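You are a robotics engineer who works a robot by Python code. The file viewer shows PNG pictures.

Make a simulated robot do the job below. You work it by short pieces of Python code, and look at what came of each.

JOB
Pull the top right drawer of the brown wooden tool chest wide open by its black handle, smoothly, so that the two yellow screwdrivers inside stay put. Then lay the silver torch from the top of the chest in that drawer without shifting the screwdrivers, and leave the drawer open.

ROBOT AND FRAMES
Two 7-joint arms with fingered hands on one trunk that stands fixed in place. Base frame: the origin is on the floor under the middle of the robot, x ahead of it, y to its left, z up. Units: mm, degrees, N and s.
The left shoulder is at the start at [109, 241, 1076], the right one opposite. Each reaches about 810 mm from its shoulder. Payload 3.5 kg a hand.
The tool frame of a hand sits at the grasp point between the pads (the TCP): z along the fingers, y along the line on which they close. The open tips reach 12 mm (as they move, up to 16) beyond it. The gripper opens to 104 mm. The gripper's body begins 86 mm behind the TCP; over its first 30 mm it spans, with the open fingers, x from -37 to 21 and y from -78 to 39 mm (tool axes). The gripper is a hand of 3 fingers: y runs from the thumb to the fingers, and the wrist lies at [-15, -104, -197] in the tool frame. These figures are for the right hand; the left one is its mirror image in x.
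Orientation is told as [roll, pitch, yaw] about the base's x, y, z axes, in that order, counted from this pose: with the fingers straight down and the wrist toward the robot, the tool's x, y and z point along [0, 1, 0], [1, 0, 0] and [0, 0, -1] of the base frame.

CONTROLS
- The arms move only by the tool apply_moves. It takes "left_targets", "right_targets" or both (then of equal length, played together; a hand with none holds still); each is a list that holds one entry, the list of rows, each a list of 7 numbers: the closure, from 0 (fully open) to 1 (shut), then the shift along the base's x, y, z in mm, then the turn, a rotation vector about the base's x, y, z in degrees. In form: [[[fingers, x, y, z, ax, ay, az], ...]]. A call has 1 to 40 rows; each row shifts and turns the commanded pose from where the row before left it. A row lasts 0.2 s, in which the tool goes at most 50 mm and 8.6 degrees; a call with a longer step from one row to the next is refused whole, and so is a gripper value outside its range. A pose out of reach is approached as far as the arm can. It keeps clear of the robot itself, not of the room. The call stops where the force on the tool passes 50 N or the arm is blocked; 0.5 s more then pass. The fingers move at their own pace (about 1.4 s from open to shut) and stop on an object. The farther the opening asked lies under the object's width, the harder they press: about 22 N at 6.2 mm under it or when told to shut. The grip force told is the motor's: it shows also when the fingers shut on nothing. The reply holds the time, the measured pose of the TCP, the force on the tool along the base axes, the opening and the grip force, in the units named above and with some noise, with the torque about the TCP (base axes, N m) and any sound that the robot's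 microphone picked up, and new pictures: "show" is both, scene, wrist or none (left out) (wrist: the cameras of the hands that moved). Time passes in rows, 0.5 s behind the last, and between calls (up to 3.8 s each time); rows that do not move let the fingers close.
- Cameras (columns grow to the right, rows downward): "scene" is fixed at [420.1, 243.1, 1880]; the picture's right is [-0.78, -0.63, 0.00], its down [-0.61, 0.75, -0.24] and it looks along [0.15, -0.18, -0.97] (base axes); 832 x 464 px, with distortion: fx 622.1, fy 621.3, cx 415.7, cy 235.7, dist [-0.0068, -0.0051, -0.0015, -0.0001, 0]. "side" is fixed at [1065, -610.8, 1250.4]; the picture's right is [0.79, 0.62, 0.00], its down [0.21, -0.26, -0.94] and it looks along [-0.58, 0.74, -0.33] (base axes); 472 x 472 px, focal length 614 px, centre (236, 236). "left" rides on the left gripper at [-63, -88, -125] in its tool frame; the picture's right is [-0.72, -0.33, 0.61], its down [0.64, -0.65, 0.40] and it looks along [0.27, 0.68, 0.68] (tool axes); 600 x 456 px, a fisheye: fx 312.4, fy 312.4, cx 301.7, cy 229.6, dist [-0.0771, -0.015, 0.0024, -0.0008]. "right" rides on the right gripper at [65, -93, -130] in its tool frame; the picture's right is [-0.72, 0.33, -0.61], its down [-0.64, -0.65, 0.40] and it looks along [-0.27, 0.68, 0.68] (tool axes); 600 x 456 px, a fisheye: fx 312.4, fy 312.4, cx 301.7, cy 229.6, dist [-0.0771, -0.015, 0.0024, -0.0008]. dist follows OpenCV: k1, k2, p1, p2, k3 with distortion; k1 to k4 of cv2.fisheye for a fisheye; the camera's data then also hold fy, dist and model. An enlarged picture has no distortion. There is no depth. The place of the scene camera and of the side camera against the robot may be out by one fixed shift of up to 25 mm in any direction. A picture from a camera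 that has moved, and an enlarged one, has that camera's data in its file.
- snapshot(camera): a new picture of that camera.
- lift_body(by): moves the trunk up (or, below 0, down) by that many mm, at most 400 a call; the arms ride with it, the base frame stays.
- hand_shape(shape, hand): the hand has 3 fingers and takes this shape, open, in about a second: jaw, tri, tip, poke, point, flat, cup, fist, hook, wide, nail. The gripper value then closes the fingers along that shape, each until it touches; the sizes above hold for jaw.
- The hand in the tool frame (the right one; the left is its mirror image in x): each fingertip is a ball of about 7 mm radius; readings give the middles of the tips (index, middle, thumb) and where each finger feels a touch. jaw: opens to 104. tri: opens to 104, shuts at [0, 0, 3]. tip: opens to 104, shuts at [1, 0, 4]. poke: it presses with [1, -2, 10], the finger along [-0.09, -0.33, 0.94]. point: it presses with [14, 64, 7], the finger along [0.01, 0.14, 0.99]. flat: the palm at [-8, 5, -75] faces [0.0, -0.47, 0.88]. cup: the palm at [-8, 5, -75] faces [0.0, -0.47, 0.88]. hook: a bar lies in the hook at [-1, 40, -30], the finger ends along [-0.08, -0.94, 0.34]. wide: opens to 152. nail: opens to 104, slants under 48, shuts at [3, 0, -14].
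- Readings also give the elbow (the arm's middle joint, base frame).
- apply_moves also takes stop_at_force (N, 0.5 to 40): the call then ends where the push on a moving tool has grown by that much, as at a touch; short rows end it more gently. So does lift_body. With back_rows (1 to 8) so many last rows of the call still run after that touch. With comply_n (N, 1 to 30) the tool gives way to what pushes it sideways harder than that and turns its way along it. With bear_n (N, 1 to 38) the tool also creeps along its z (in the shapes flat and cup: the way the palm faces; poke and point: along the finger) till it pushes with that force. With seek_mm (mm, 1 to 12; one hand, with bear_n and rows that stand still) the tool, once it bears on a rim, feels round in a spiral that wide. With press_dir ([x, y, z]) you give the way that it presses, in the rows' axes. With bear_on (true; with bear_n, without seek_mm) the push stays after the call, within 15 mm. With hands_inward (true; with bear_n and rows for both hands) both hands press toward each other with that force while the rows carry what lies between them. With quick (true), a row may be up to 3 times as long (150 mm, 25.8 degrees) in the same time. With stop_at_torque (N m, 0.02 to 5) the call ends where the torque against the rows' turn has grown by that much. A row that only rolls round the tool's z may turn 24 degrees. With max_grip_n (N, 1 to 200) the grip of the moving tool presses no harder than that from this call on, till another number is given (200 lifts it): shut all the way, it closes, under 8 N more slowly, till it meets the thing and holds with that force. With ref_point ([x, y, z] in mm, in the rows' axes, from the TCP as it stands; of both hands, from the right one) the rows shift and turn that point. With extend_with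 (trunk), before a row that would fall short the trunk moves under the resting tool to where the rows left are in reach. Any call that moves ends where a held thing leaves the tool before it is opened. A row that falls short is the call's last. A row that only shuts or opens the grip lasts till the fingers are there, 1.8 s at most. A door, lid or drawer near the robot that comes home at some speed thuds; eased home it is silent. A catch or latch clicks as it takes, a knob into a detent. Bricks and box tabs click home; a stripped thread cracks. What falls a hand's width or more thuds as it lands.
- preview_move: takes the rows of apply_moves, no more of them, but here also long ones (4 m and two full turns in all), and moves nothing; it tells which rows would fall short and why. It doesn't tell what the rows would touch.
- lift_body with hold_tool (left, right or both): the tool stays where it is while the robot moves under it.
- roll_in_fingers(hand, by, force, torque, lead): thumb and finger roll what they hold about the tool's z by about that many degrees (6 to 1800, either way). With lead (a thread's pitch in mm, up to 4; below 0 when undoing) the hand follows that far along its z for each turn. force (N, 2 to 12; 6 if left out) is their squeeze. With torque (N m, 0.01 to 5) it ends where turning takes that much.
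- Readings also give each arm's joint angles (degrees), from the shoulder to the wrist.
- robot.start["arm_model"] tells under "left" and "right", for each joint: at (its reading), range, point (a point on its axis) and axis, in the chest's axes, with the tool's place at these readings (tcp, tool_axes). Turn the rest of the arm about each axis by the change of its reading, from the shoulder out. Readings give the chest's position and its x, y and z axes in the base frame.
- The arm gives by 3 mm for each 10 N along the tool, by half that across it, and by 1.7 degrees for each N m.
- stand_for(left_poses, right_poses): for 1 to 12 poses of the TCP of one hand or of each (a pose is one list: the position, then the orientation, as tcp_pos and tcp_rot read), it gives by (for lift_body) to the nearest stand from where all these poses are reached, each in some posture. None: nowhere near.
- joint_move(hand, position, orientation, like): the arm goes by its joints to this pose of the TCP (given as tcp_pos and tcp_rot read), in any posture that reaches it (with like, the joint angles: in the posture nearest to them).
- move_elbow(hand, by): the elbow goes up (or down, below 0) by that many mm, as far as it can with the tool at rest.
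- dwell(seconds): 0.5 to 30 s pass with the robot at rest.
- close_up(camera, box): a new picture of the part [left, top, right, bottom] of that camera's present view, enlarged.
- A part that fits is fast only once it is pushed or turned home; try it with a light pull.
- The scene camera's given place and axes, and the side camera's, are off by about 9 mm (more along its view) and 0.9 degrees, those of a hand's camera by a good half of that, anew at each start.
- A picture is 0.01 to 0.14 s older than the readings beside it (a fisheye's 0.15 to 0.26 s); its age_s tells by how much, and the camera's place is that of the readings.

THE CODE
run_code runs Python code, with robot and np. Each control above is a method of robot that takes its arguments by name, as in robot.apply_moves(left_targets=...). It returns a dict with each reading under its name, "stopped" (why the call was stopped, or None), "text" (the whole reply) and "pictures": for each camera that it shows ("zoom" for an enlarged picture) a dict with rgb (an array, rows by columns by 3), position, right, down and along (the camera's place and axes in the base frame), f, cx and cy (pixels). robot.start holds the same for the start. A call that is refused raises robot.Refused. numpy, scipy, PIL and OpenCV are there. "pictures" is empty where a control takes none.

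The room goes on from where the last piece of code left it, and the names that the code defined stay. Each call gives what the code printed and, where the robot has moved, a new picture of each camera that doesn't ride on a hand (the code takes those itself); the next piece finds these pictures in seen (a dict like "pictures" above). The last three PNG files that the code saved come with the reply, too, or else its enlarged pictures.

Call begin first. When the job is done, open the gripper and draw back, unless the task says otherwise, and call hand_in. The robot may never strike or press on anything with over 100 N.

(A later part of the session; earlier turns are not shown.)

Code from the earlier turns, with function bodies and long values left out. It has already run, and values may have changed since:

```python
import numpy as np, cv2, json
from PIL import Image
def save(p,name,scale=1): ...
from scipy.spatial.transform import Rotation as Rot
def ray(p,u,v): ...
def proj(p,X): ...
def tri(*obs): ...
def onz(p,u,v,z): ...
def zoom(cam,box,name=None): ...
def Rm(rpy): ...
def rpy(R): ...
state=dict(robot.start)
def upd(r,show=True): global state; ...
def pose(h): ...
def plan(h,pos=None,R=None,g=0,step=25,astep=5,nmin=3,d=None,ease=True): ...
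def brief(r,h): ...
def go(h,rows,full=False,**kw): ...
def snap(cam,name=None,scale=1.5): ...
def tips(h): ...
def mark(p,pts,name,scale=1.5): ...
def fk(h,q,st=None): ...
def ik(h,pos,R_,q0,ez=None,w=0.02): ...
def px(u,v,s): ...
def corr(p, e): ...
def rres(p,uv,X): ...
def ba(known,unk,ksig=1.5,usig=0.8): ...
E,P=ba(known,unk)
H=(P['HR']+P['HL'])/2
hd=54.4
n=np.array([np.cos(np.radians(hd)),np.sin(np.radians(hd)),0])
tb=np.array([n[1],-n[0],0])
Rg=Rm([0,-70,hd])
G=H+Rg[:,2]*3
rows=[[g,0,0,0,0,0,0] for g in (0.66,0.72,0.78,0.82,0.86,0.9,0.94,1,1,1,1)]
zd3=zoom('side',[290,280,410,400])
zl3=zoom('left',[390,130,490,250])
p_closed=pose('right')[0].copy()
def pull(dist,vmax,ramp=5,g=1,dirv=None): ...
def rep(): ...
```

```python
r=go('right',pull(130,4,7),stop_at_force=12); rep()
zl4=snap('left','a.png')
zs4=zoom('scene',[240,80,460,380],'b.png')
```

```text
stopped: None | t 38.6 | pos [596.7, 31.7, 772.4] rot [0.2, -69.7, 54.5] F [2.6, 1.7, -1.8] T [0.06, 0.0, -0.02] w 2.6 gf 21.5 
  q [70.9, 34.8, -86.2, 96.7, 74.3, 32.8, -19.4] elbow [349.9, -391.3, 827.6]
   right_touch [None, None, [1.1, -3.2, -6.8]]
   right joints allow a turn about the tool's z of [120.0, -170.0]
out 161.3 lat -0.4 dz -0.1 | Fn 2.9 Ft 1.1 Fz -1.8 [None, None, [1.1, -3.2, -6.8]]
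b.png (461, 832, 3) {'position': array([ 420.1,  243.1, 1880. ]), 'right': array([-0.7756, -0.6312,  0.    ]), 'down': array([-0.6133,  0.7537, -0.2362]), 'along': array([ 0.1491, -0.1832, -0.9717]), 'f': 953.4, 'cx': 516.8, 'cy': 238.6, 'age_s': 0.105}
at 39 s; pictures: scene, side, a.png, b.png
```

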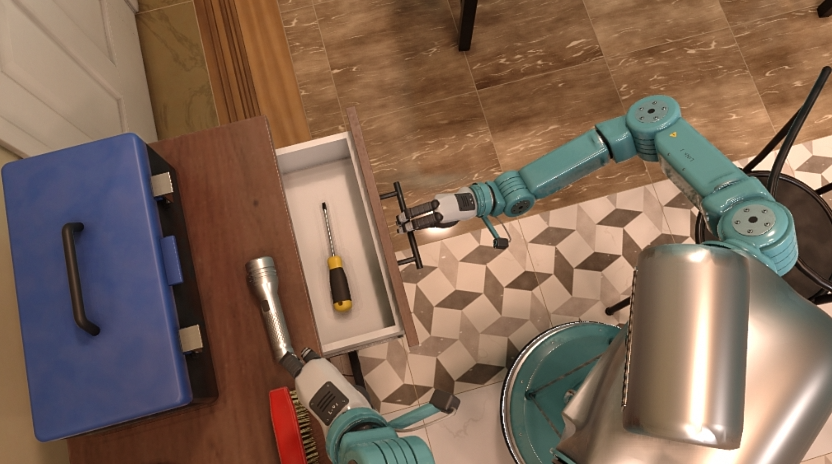

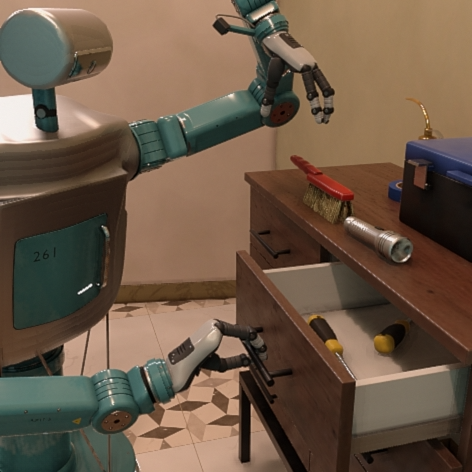

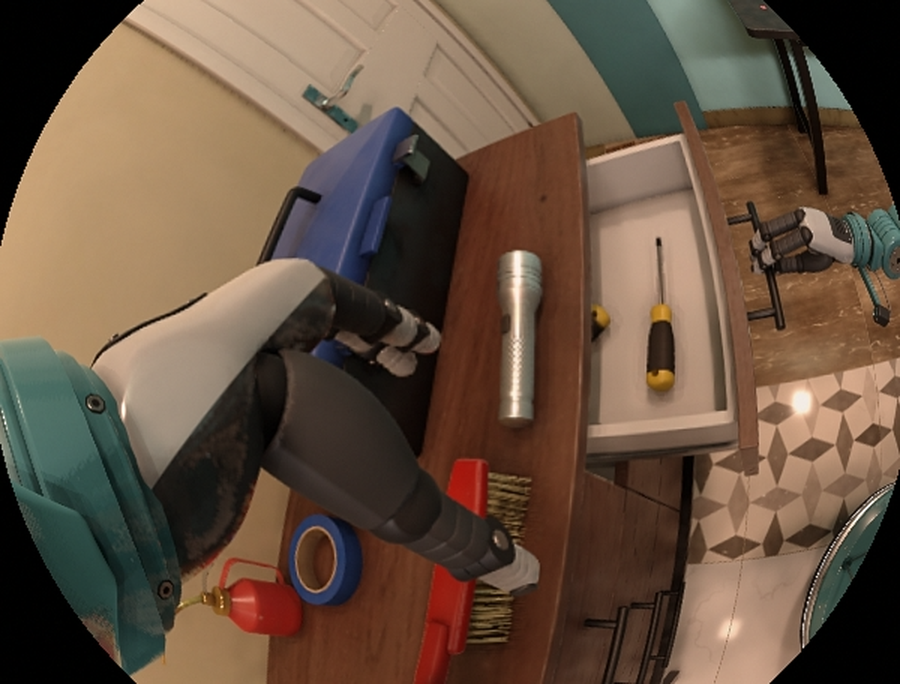

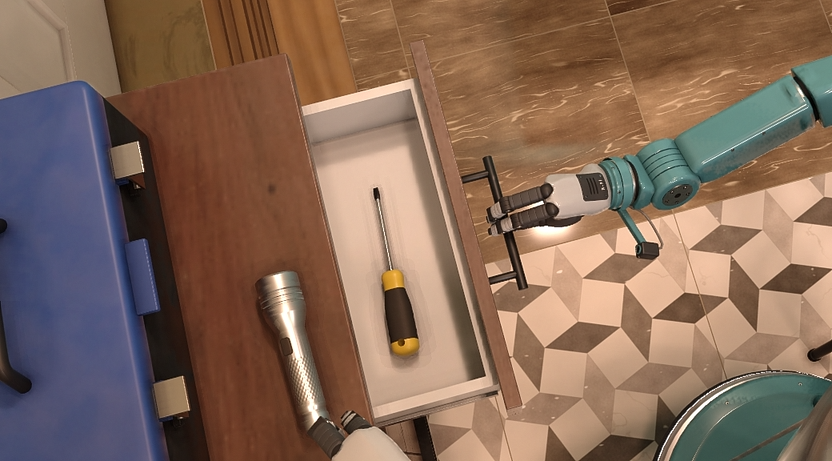

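```python
r=go('right',pull(85,2.5,5),stop_at_force=7); rep()
zl5=snap('left','a.png')
zs5=zoom('scene',[240,80,460,380],'b.png')
```

```text
stopped: None | t 46.6 | pos [548.5, -36.0, 771.7] rot [0.1, -69.8, 54.5] F [3.7, 2.3, -3.0] T [0.08, 0.01, 0.0] w 2.4 gf 21.5 
  q [67.7, 49.6, -88.2, 109.3, 70.4, 37.0, -17.6] elbow [303.4, -452.6, 848.0]
   right_touch [None, None, [0.5, -2.6, -6.6]]
   right joints allow a turn about the tool's z of [100.0, -160.0]
out 244.4 lat -0.2 dz -0.8 | Fn 4.0 Ft 1.7 Fz -3.0 [None, None, [0.5, -2.6, -6.6]]
b.png (461, 832, 3) {'position': array([ 420.1,  243.1, 1880. ]), 'right': array([-0.7756, -0.6312,  0.    ]), 'down': array([-0.6133,  0.7537, -0.2362]), 'along': array([ 0.1491, -0.1832, -0.9717]), 'f': 953.4, 'cx': 516.8, 'cy': 238.6, 'age_s': 0.067}
at 47 s; pictures: scene, side, a.png, b.png
```

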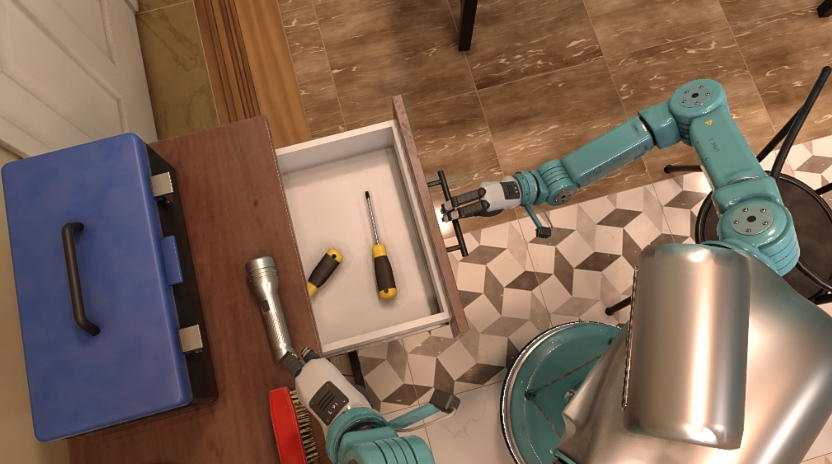

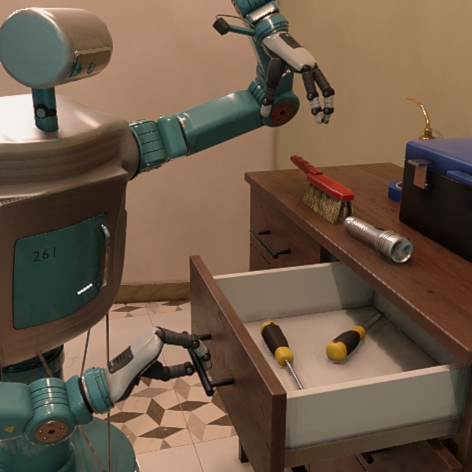

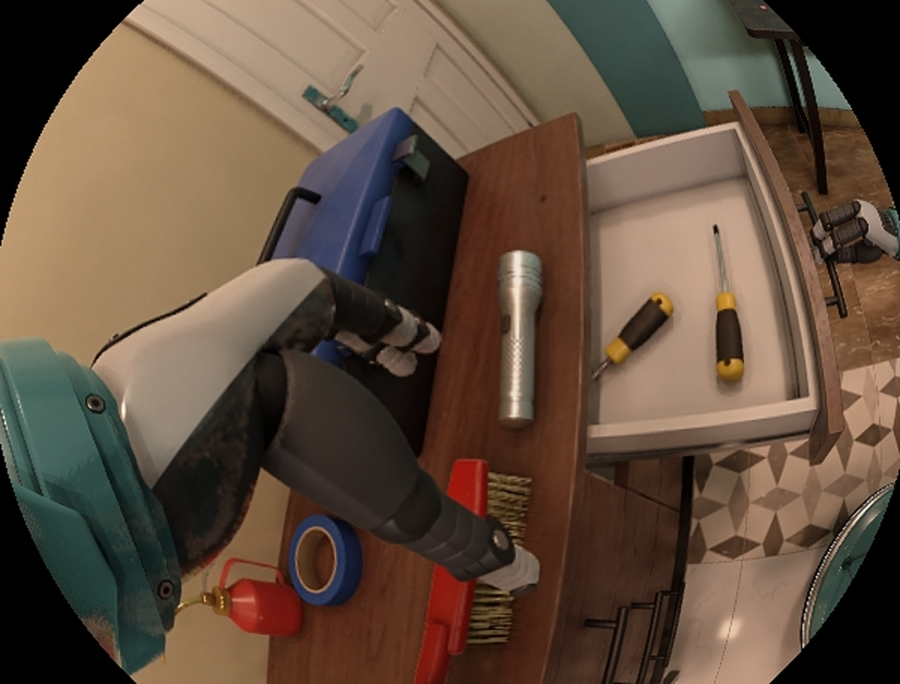

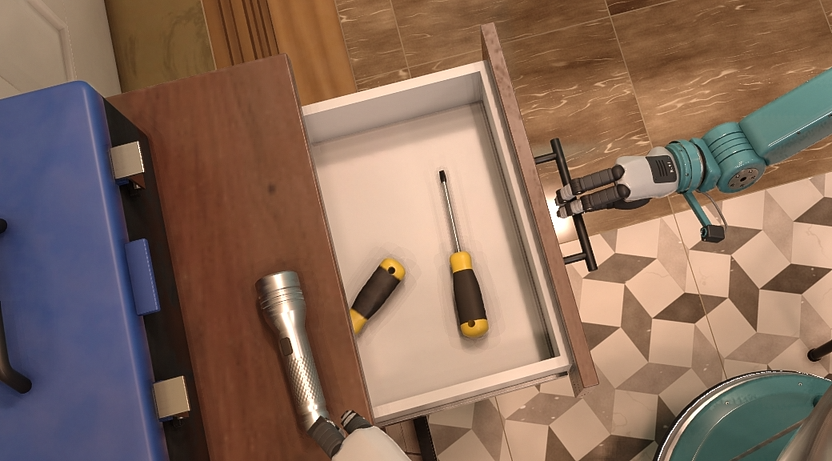

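```python
r=go('right',pull(62,1.8,5),stop_at_force=6); rep()
zl6=snap('left','a.png')
zs6=zoom('scene',[260,60,520,380],'b.png')
```

```text
stopped: stopped in row 36 (right hand): the force on the tool changed by as much as was asked; the commanded pose now lies on the row's line, as far along as the tool got | t 54.3 | pos [519.2, -79.0, 771.0] rot [0.8, -69.4, 53.6] F [8.1, 3.3, -0.7] T [0.14, 0.11, -0.09] w 1.9 gf 22.3 
  q [66.7, 58.5, -90.8, 114.6, 66.3, 41.0, -14.2] elbow [277.1, -481.1, 872.4]
   right_touch [[11.7, 3.9, -8.8], None, [2.2, -3.3, -9.4]]
   right joints allow a turn about the tool's z of [100.0, -150.0]
   stopped in row 36 (right hand) the force on the tool changed by as much as was asked; the commanded pose now lies on the row's line, as far along as the tool got
out 296.4 lat 1.0 dz -1.5 | Fn 7.4 Ft 4.7 Fz -0.7 [[11.7, 3.9, -8.8], None, [2.2, -3.3, -9.4]]
b.png (461, 832, 3) {'position': array([ 420.1,  243.1, 1880. ]), 'right': array([-0.7756, -0.6312,  0.    ]), 'down': array([-0.6133,  0.7537, -0.2362]), 'along': array([ 0.1491, -0.1832, -0.9717]), 'f': 894.1, 'cx': 452.9, 'cy': 252.6, 'age_s': 0.052}
at 54 s; pictures: scene, side, a.png, b.png
```

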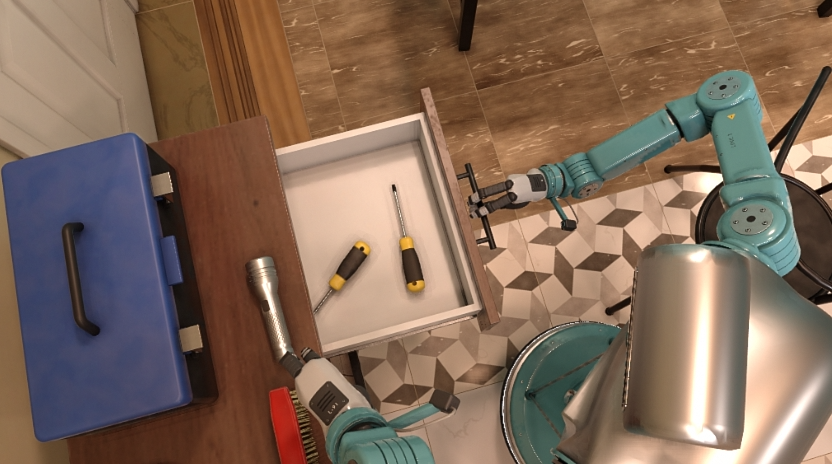

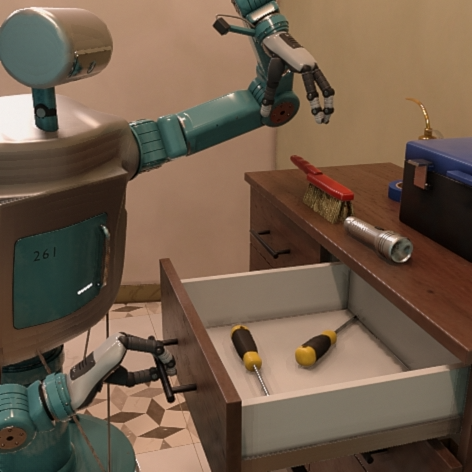

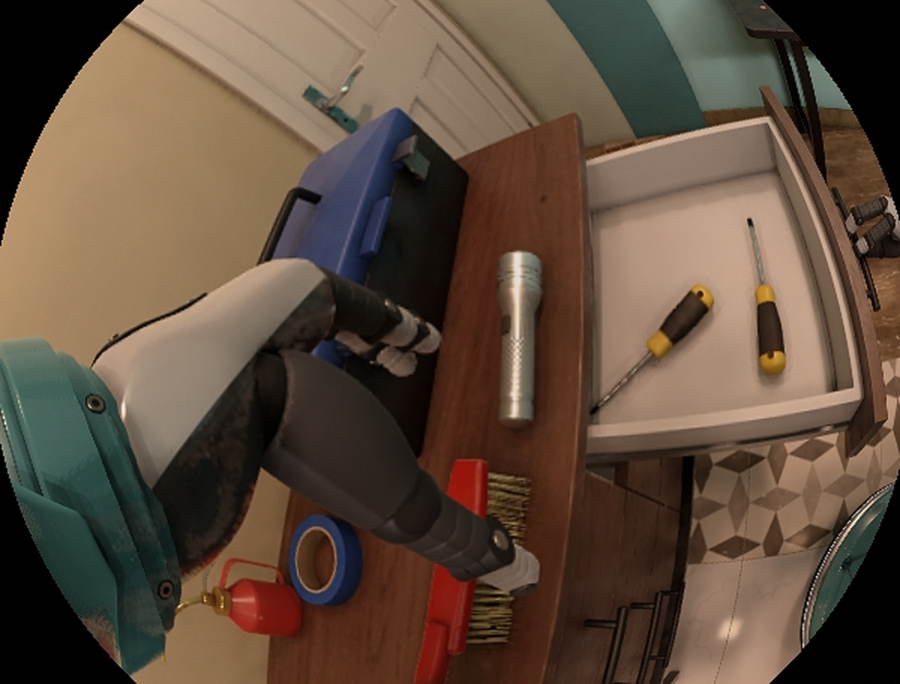

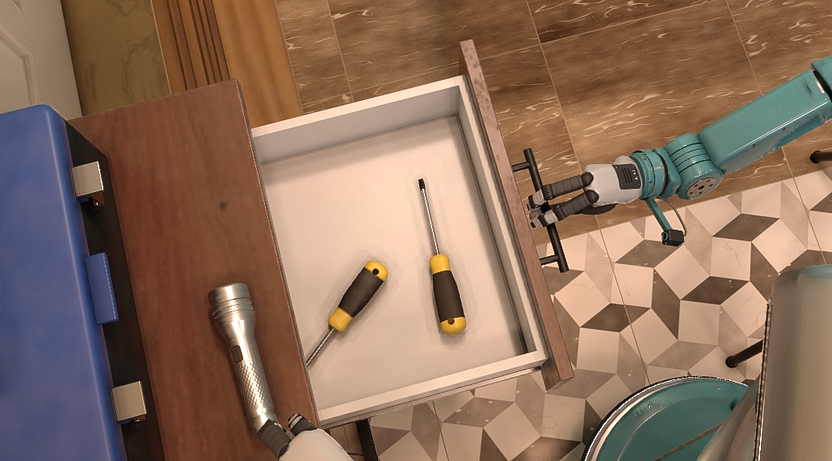

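```python
za=zoom('scene',[400,130,540,270])
r=go('right',pull(3,0.5,2)+[[1,0,0,0,0,0,0]]*3,stop_at_force=7); rep()
zb=zoom('scene',[400,130,540,270])
g=lambda p:cv2.cvtColor(np.asarray(p['rgb']).astype(np.uint8),cv2.COLOR_RGB2GRAY).astype(np.float32)
a,b=g(za),g(zb)
print('shift of drawer part px',cv2.phaseCorrelate(a[150:450,170:380],b[150:450,170:380]),'mm/px',1100/za['f'])
Image.fromarray(np.vstack([za['rgb'],zb['rgb']]).astype(np.uint8)).save('a.png')
```

```text
None (461, 832, 3) {'position': array([ 420.1,  243.1, 1880. ]), 'right': array([-0.7756, -0.6312,  0.    ]), 'down': array([-0.6133,  0.7537, -0.2362]), 'along': array([ 0.1491, -0.1832, -0.9717]), 'f': 2045.1, 'cx': 237.2, 'cy': 347.5, 'age_s': 0.052}
stopped: stopped in row 7 (right hand): the force on the tool changed by as much as was asked; the commanded pose now lies on the row's line, as far along as the tool got | t 56.2 | pos [516.1, -77.5, 771.0] rot [0.4, -69.5, 54.2] F [0.6, 3.1, 0.2] T [0.02, -0.01, -0.02] w 1.5 gf 21.4 
  q [66.3, 58.4, -90.7, 114.6, 65.9, 40.9, -14.2] elbow [273.2, -484.6, 868.0]
   right_touch [[1.9, 8.7, -12.1], None, None]
   right joints allow a turn about the tool's z of [100.0, -150.0]
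   stopped in row 7 (right hand) the force on the tool changed by as much as was asked; the commanded pose now lies on the row's line, as far along as the tool got
out 297.0 lat -2.4 dz -1.5 | Fn 2.9 Ft -1.3 Fz 0.2 [[1.9, 8.7, -12.1], None, None]
None (461, 832, 3) {'position': array([ 420.1,  243.1, 1880. ]), 'right': array([-0.7756, -0.6312,  0.    ]), 'down': array([-0.6133,  0.7537, -0.2362]), 'along': array([ 0.1491, -0.1832, -0.9717]), 'f': 2045.1, 'cx': 237.2, 'cy': 347.5, 'age_s': 0.108}
shift of drawer part px ((-0.004535109843772034, -0.030862012830283447), 0.994578869195632) mm/px 0.5378710087526283
at 56 s; pictures: scene, side, a.png
```

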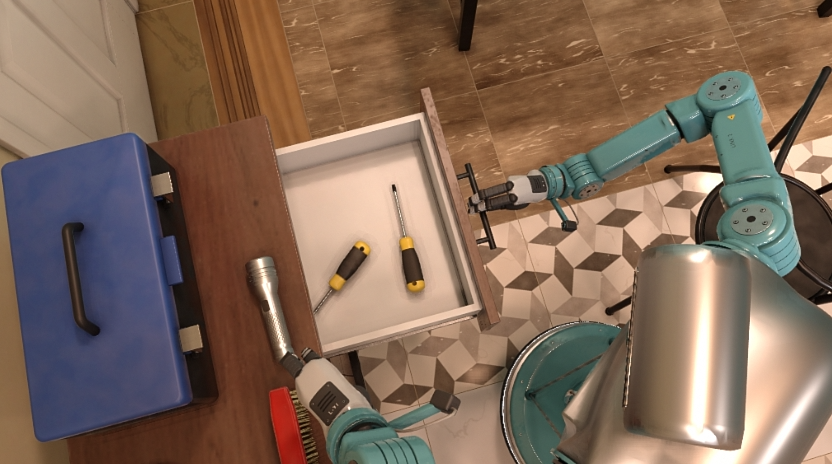

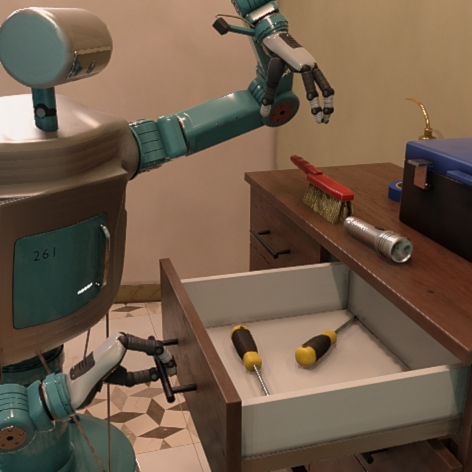

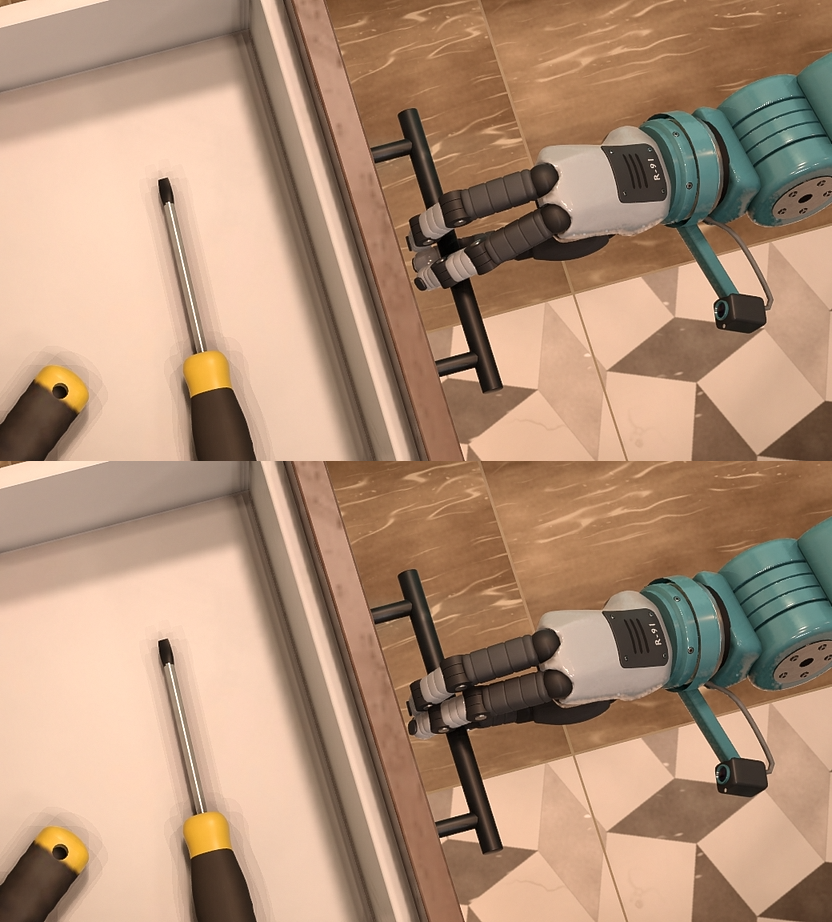

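```python
r=go('right',pull(6,0.5,2)+[[1,0,0,0,0,0,0]]*2,stop_at_force=8); rep()
zc=zoom('scene',[400,130,540,270])
c=g(zc)
print('shift of drawer part px',cv2.phaseCorrelate(a[150:450,170:380].copy(),c[150:450,170:380].copy()))
save(zc,'a.png')
```

```text
stopped: stopped in row 11 (right hand): the force on the tool changed by as much as was asked; the commanded pose now lies on the row's line, as far along as the tool got | t 58.8 | pos [515.8, -77.6, 771.3] rot [0.3, -69.4, 54.2] F [2.4, 2.7, -0.3] T [0.02, 0.01, -0.03] w 1.5 gf 22.2 
  q [66.2, 58.5, -90.6, 114.7, 65.9, 40.9, -14.3] elbow [275.1, -481.0, 869.6]
   right_touch [[0.3, 9.8, -11.9], None, None]
   right joints allow a turn about the tool's z of [100.0, -150.0]
   stopped in row 11 (right hand) the force on the tool changed by as much as was asked; the commanded pose now lies on the row's line, as far along as the tool got
out 297.2 lat -2.5 dz -1.2 | Fn 3.6 Ft 0.4 Fz -0.3 [[0.3, 9.8, -11.9], None, None]
None (461, 832, 3) {'position': array([ 420.1,  243.1, 1880. ]), 'right': array([-0.7756, -0.6312,  0.    ]), 'down': array([-0.6133,  0.7537, -0.2362]), 'along': array([ 0.1491, -0.1832, -0.9717]), 'f': 2045.1, 'cx': 237.2, 'cy': 347.5, 'age_s': 0.071}
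shift of drawer part px ((-0.003063843341124084, -0.012598000756725014), 0.9908339834801945)
at 59 s; pictures: scene, side, a.png
```

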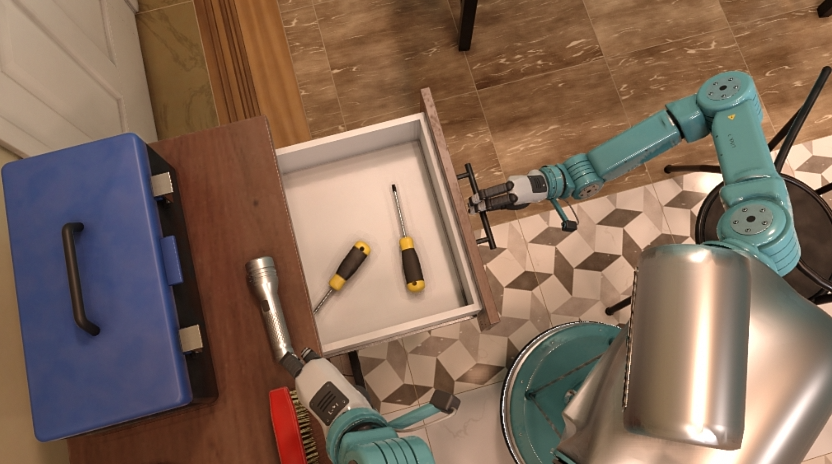

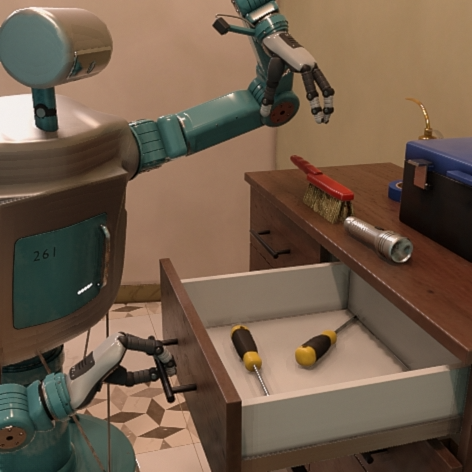

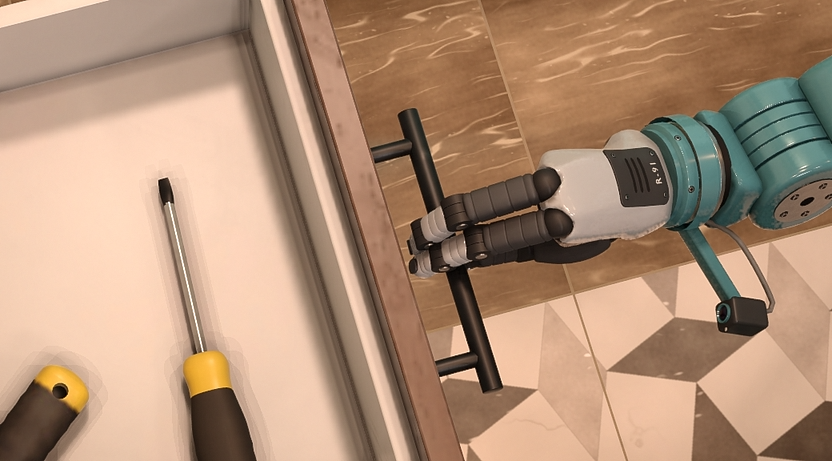

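```python
zt=pose('right')[1][:,2]
rows=[[g_,0,0,0,0,0,0] for g_ in (0.96,0.92,0.88,0.84,0.8,0.76,0.74,0.74)]
r=go('right',rows); rep()
rows=[[g_]+[float(x) for x in -zt*s]+[0,0,0] for g_,s in zip((0.72,0.7,0.68,0.65,0.62,0.6,0.58,0.56,0.55,0.55,0.55,0.55),(1,2,3,3,4,4,4,5,5,5,4,2))]
r=go('right',rows,stop_at_force=6); rep()
zc=zoom('scene',[400,130,540,270]); c=g(zc)
print('shift of drawer part px',cv2.phaseCorrelate(a[150:450,170:380].copy(),c[150:450,170:380].copy()))
save(zc,'a.png')
```

```text
stopped: None | t 61.8 | pos [516.4, -79.1, 772.3] rot [0.0, -69.6, 54.5] F [-0.2, 0.5, 0.0] T [0.05, 0.01, -0.01] w 26.8 gf 0.0 
  q [66.4, 58.9, -90.4, 115.1, 65.9, 40.7, -14.1] elbow [275.1, -485.2, 868.5]
   left_mean force [0.03, 0.13, -0.12]
   right_mean force [0.25, 0.77, -1.3]
   right joints allow a turn about the tool's z of [100.0, -150.0]
out 298.1 lat -1.2 dz -0.2 | Fn 0.3 Ft -0.5 Fz 0.0 [[0.3, 9.8, -11.9], None, None]
stopped: None | t 64.6 | pos [494.2, -112.1, 787.0] rot [0.2, -69.5, 54.3] F [0.4, -0.1, 0.4] T [0.0, -0.01, 0.01] w 46.3 gf 0.1 
  q [65.8, 67.0, -91.0, 120.4, 62.7, 42.6, -10.9] elbow [248.9, -503.8, 894.1]
   right joints allow a turn about the tool's z of [70.0, -190.0]
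out 337.9 lat -0.0 dz 14.5 | Fn 0.2 Ft 0.4 Fz 0.4 [[0.3, 9.8, -11.9], None, None]
None (461, 832, 3) {'position': array([ 420.1,  243.1, 1880. ]), 'right': array([-0.7756, -0.6312,  0.    ]), 'down': array([-0.6133,  0.7537, -0.2362]), 'along': array([ 0.1491, -0.1832, -0.9717]), 'f': 2045.1, 'cx': 237.2, 'cy': 347.5, 'age_s': 0.108}
shift of drawer part px ((0.002835785247725653, -0.01209201542332039), 0.9868748186841423)
at 65 s; pictures: scene, side, a.png
```

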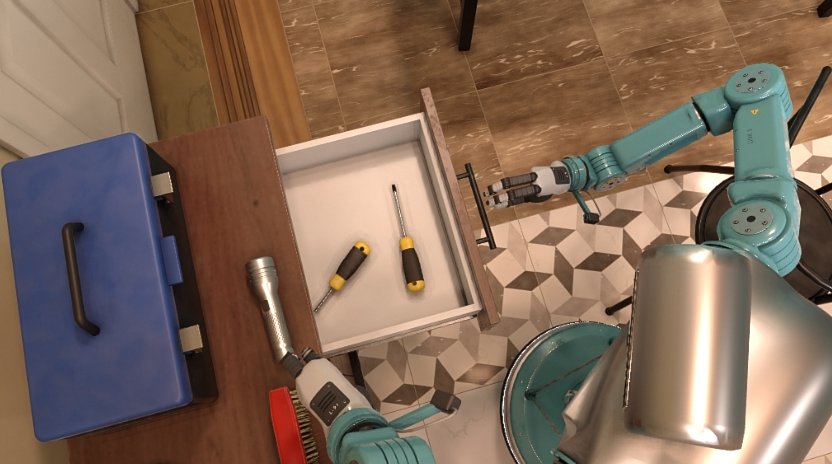

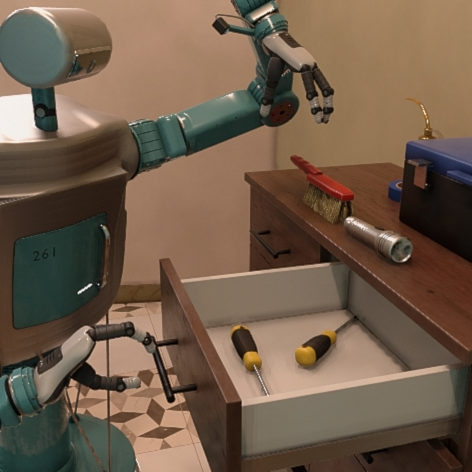

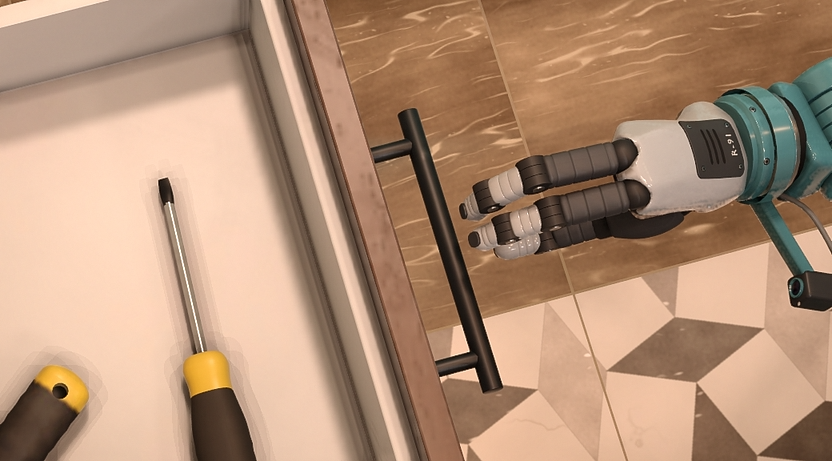

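```python
r=go('right',plan('right',d=-n*20+tb*10+[0,0,10],g=0.5,step=12))
rows=plan('right',[490,-190,980],Rm([0,-50,54]),g=0.3,step=25)
print(robot.preview_move(right_targets=[rows])['text'])
r=go('right',rows)
upd(robot.dwell(seconds=0.5),False)
zs7=zoom('scene',[240,80,510,370]); save(zs7,'a.png',2)
zd7=zoom('side',[150,190,472,472]); save(zd7,'b.png',2.5)
zl7=zoom('left',[380,60,595,310]); save(zl7,'c.png',2)
```

```text
stopped: None | t 65.6 | pos [490.0, -132.7, 798.2] rot [0.0, -69.6, 54.6] F [-0.2, 0.7, -0.6] T [-0.01, -0.02, -0.01] w 50.8 gf 0.0 
  q [66.8, 71.6, -91.0, 121.8, 59.9, 43.6, -6.2] elbow [231.9, -518.4, 912.0]
   right joints allow a turn about the tool's z of [60.0, -190.0]
every row is in reach
right fingertips at the last pose, as now bent (base frame): [[500.0, -167.0, 1002.0], [514.0, -177.0, 1002.0], [479.0, -206.0, 951.0]]
stopped: None | t 68.5 | pos [490.7, -188.8, 979.9] rot [0.0, -50.2, 53.8] F [0.0, -0.2, -0.2] T [0.04, 0.03, -0.02] w 70.6 gf 0.1 
  q [66.4, 96.3, -39.6, 136.7, -11.9, 12.1, 109.5] elbow [150.4, -542.5, 1021.1]
   right joints allow a turn about the tool's z of [10.0, -240.0]
None (461, 832, 3) {'position': array([ 420.1,  243.1, 1880. ]), 'right': array([-0.7756, -0.6312,  0.    ]), 'down': array([-0.6133,  0.7537, -0.2362]), 'along': array([ 0.1491, -0.1832, -0.9717]), 'f': 986.6, 'cx': 480.5, 'cy': 246.9, 'age_s': 0.068}
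None (472, 472, 3) {'position': array([1065. , -610.8, 1250.4]), 'right': array([0.7852, 0.6192, 0.    ]), 'down': array([ 0.207 , -0.2625, -0.9425]), 'along': array([-0.5836,  0.7401, -0.3343]), 'f': 900.7, 'cx': 126.1, 'cy': 126.1, 'age_s': 0.068}
None (600, 600, 3) {'position': array([ 383.3,  231.4, 1209.7]), 'right': array([-0.3266, -0.7192, -0.6131]), 'down': array([-0.6525,  0.6409, -0.4042]), 'along': array([ 0.6837,  0.268 , -0.6787]), 'f': 225.7, 'cx': 115.8, 'cy': 483.8, 'age_s': 0.243}
at 69 s; pictures: scene, side, a.png, b.png, c.png
```

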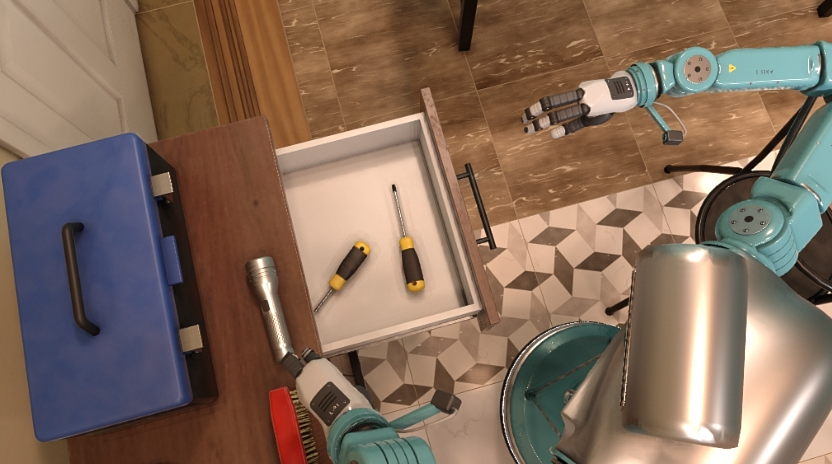

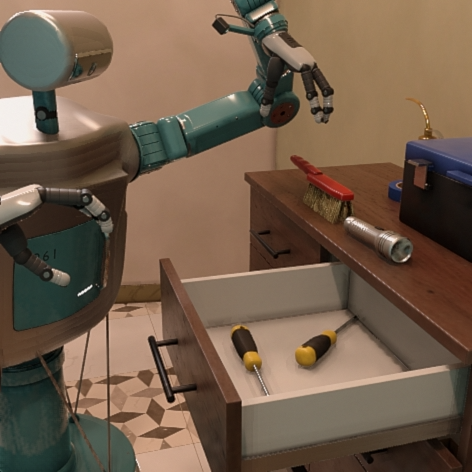

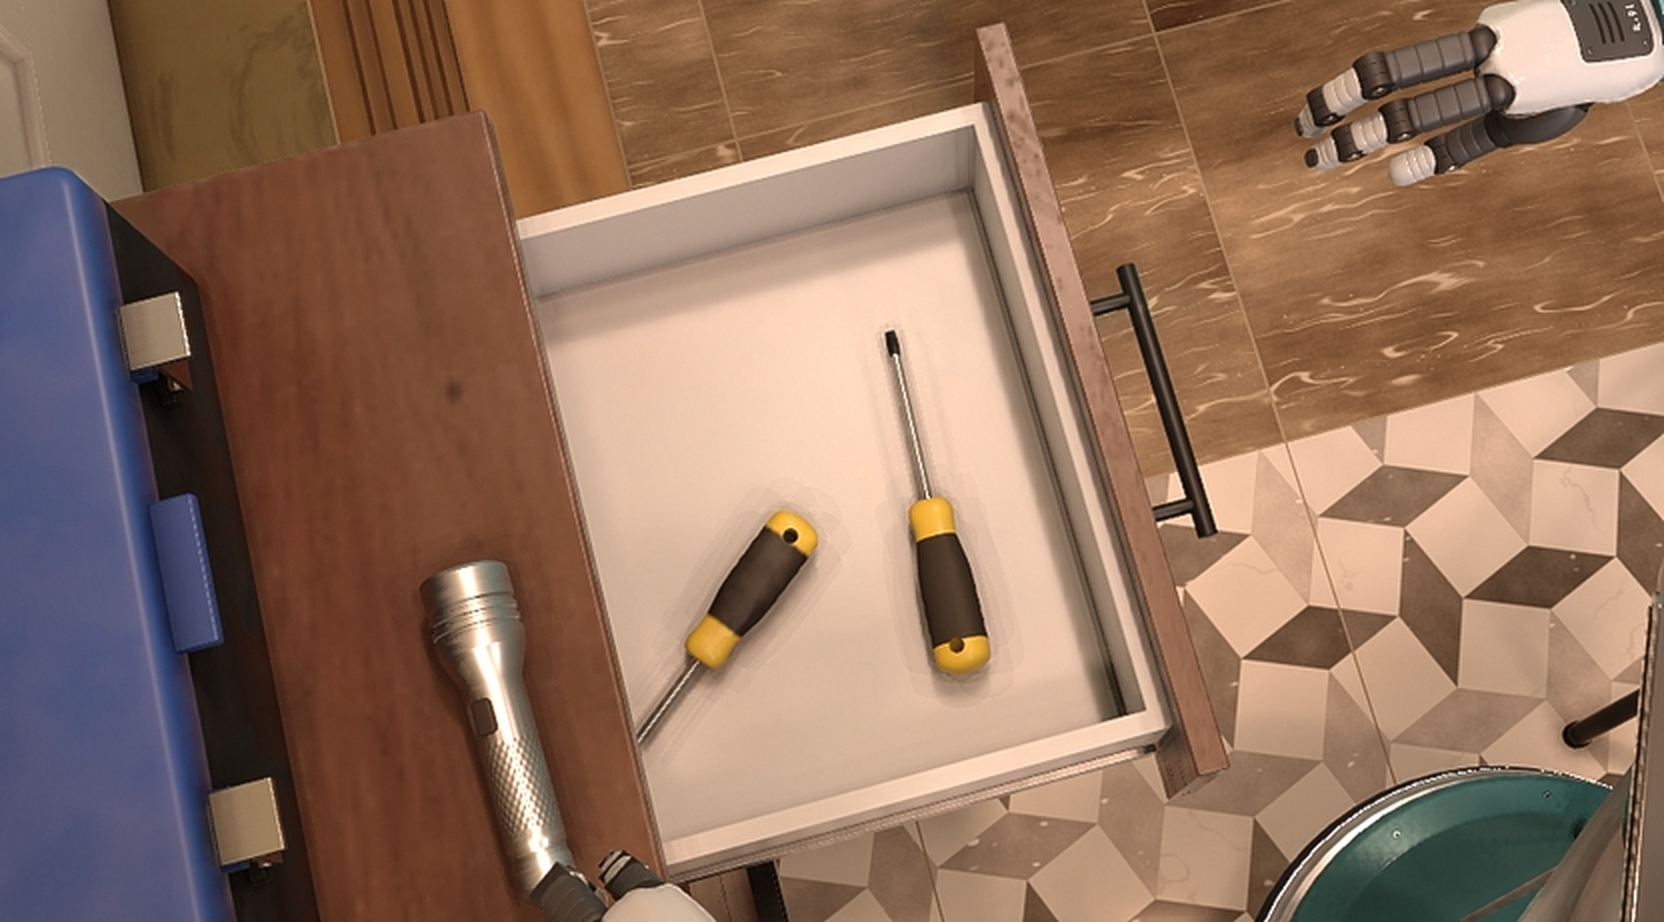

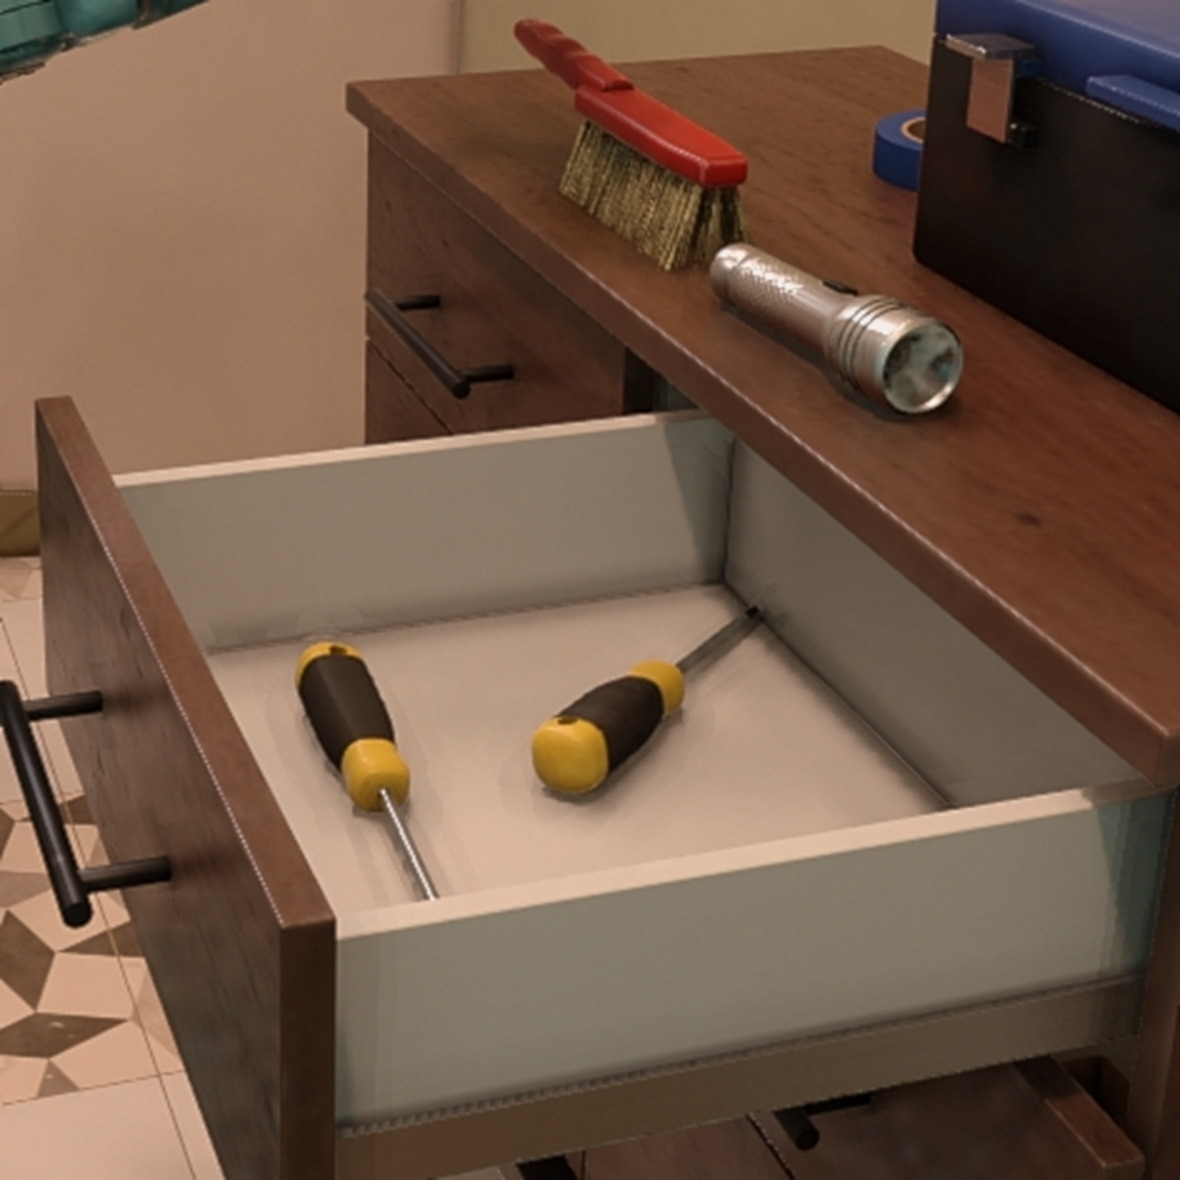

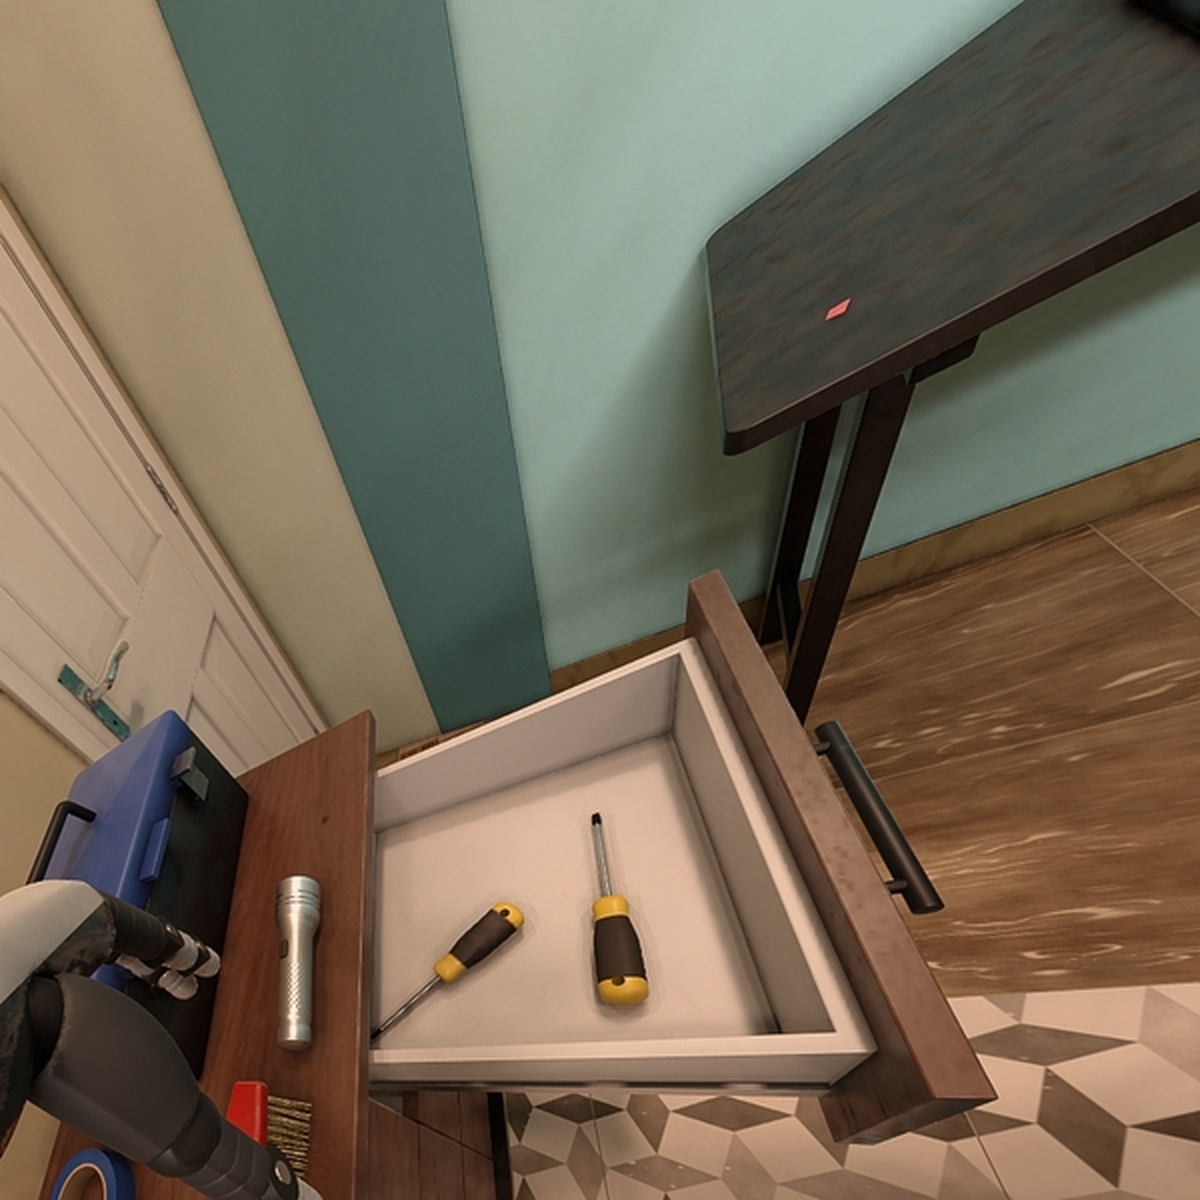

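```python
def C(X): X=np.array(X); return np.array([(X-H)@tb,(X-H)@n,X[2]]).round(1)
def W(s,m,z): p=H+tb*s+n*m; return np.array([p[0],p[1],z])
cs,cd,cl=corr(zs7,E['scene']),corr(zd7,E['side']),corr(zl7,E['left'])
def T3(name,s=None,d=None,l=None):
    ob=[]
    if s: ob.append((cs,*px(*s,2)))
    if d: ob.append((cd,*px(*d,2.5)))
    if l: ob.append((cl,*px(*l,2)))
    X,res=tri(*ob); print(name,X,C(X),res); return X
T3('hole A',(956,645),(339,650),(621,981)); T3('hole B',(791,536),(568,719),(505,913))
T3('A shaft start',(927,497),(383,793),(607,896)); T3('A tip',(890,332),None,(596,815))
T3('B tip',None,(760,608),(372,1036))
T3('floor corner FR',(968,190),None,(671,734)); T3('rim inner FR',(973,125),None,(679,654)); T3('rim inner FL',(1145,711),None,(835,1033))
T3('front top R outer',(1003,24),(283,926),(719,569)); T3('front top L outer',(1228,767),(36,401),(996,1098))
T3('top corner',(484,111),(1167,737),(369,709))
T3('button',(484,716),(840,287),(284,949))
T3('torch head',(464,573),(922,366),(298,886)); T3('torch tail',None,(730,272),(295,1038))
for z in (725,735):
  print(z,'floor back-left',C(onz(cd,*px(724,582,2.5),z)),'back',C(onz(cd,*px(950,803,2.5),z)),'right edge',C(onz(cs,*px(540,298,2),z)),C(onz(cs,*px(968,190,2),z)))
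print('toolbox',C(onz(cd,*px(915,258,2.5),880)),C(onz(cd,*px(1179,411,2.5),880)),'brush',C(onz(cd,*px(672,268,2.5),880)),C(onz(cd,*px(748,245,2.5),880)))
```

```text
hole A [516.4  96.  763.4] [-104.9 -150.6  763.4] [1.3, 0.8, 2.1]
hole B [631.4 107.8 763.3] [-18.2 -74.1 763.3] [0.6, 0.6, 1.2]
A shaft start [588.4  36.3 746. ] [ -11.6 -157.2  746. ] [0.7, 1.3, 0.8]
A tip [674.  -31.5 732.4] [  97.5 -162.5  732.4] [0.5, 0.5]
B tip [625.2 294.8 737.5] [-132.1   74.4  737.5] [1.6, 1.6]
floor corner FR [ 695.9 -134.4  730.7] [ 175.2 -233.4  730.7] [1.1, 1.1]
rim inner FR [ 696.7 -138.1  820.5] [ 178.  -236.   820.5] [0.8, 0.8]
rim inner FL [409.7  66.8 821.3] [-174.6 -236.5  821.3] [0.6, 0.6]
front top R outer [ 711.9 -184.1  855.6] [ 217.2 -264.5  855.6] [1.7, 0.6, 2.1]
front top L outer [358.4  68.2 854.9] [-217.1 -265.2  854.9] [0.6, 0.1, 0.5]
top corner [893.   46.2 878.8] [230.3  28.1 878.8] [0.9, 0.1, 0.9]
button [657.7 288.9 913.8] [-102.3   88.5  913.8] [1.6, 1.1, 2.2]
torch head [718.3 242.8 904.2] [-26.2  86.3 904.2] [0.7, 1.0, 1.5]
torch tail [582.7 326.3 896.5] [-185.    75.3  896.5] [0.2, 0.2]
725 floor back-left [-186.4   83.6  725. ] back [ 33.2  84.  725. ] right edge [176.8  40.7 725. ] [ 177.6 -233.   725. ]
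735 floor back-left [-168.5   74.3  735. ] back [ 47.   74.7 735. ] right edge [172.9  39.5 735. ] [ 173.7 -231.8  735. ]
toolbox [-221.4  200.   880. ] [ -2.2 201.4 880. ] brush [-242.9   71.4  880. ] [-266.2  126.2  880. ]
at 69 s; pictures: none, as the robot has not moved
```

```python
tyaw=hd+4
Rt=Rm([0,0,tyaw]); Gt=W(-110,81,901)
Rp=Rm([0,0,-25]); Gp=W(90,-55,752)
def seq(h,wps,g=0.4):
    p,R_=pose(h); rows=[]
    for q,Rq in wps:
        rows.append([float(g)]+[float(x) for x in np.array(q)-p]+[float(x) for x in Rot.from_matrix(Rq@R_.T).as_rotvec(degrees=True)]); p,R_=np.array(q),Rq
    return rows
wps=[(Gt+[0,0,110],Rt),(Gt,Rt),(Gt+[0,0,70],Rt),(W(-20,-60,970),Rm([0,0,20])),(W(90,-70,950),Rp),(W(90,-70,820),Rp),(Gp,Rp)]
print(robot.preview_move(left_targets=[seq('left',wps)])['text'])
print(robot.stand_for(left_poses=[[float(x) for x in list(p)+list(rpy(R_))] for p,R_ in wps])['text'])
q=np.array(state['left_joint angles'])
for p,R_ in wps:
    q,e,el=ik('left',p,R_,q); print(p.round(0),q,e,el)
```

```text
every row is in reach
left fingertips at the last pose, as now bent (base frame): [[780.0, 31.0, 749.0], [788.0, 46.0, 748.0], [676.0, 86.0, 750.0]]
by: 0.0
[ 647.  287. 1011.] [ 136.   33.  -89.   78.   69. -115.   91.] 0.0 [ 386.  382. 1109.]
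[647. 287. 901.] [ 126.   39.  -92.   91.   66. -108.  102.] 0.0 [ 389.  407. 1057.]
[647. 287. 971.] [ 133.   36.  -90.   84.   69. -113.   96.] 0.0 [ 387.  394. 1090.]
[638. 120. 970.] [ 131.   24.  -85.   90.   72. -100.   81.] 0.0 [ 412.  340. 1095.]
[722.  48. 950.] [122.  14. -78.  60.  78. -74.  23.] 0.0 [ 437.  284. 1058.]
[722.  48. 820.] [110.  18. -83.  70.  69. -63.  30.] 0.0 [440. 307. 990.]
[730.  60. 752.] [103.  19. -85.  68.  66. -56.  29.] 0.0 [438. 309. 956.]
at 69 s; pictures: scene, side
```

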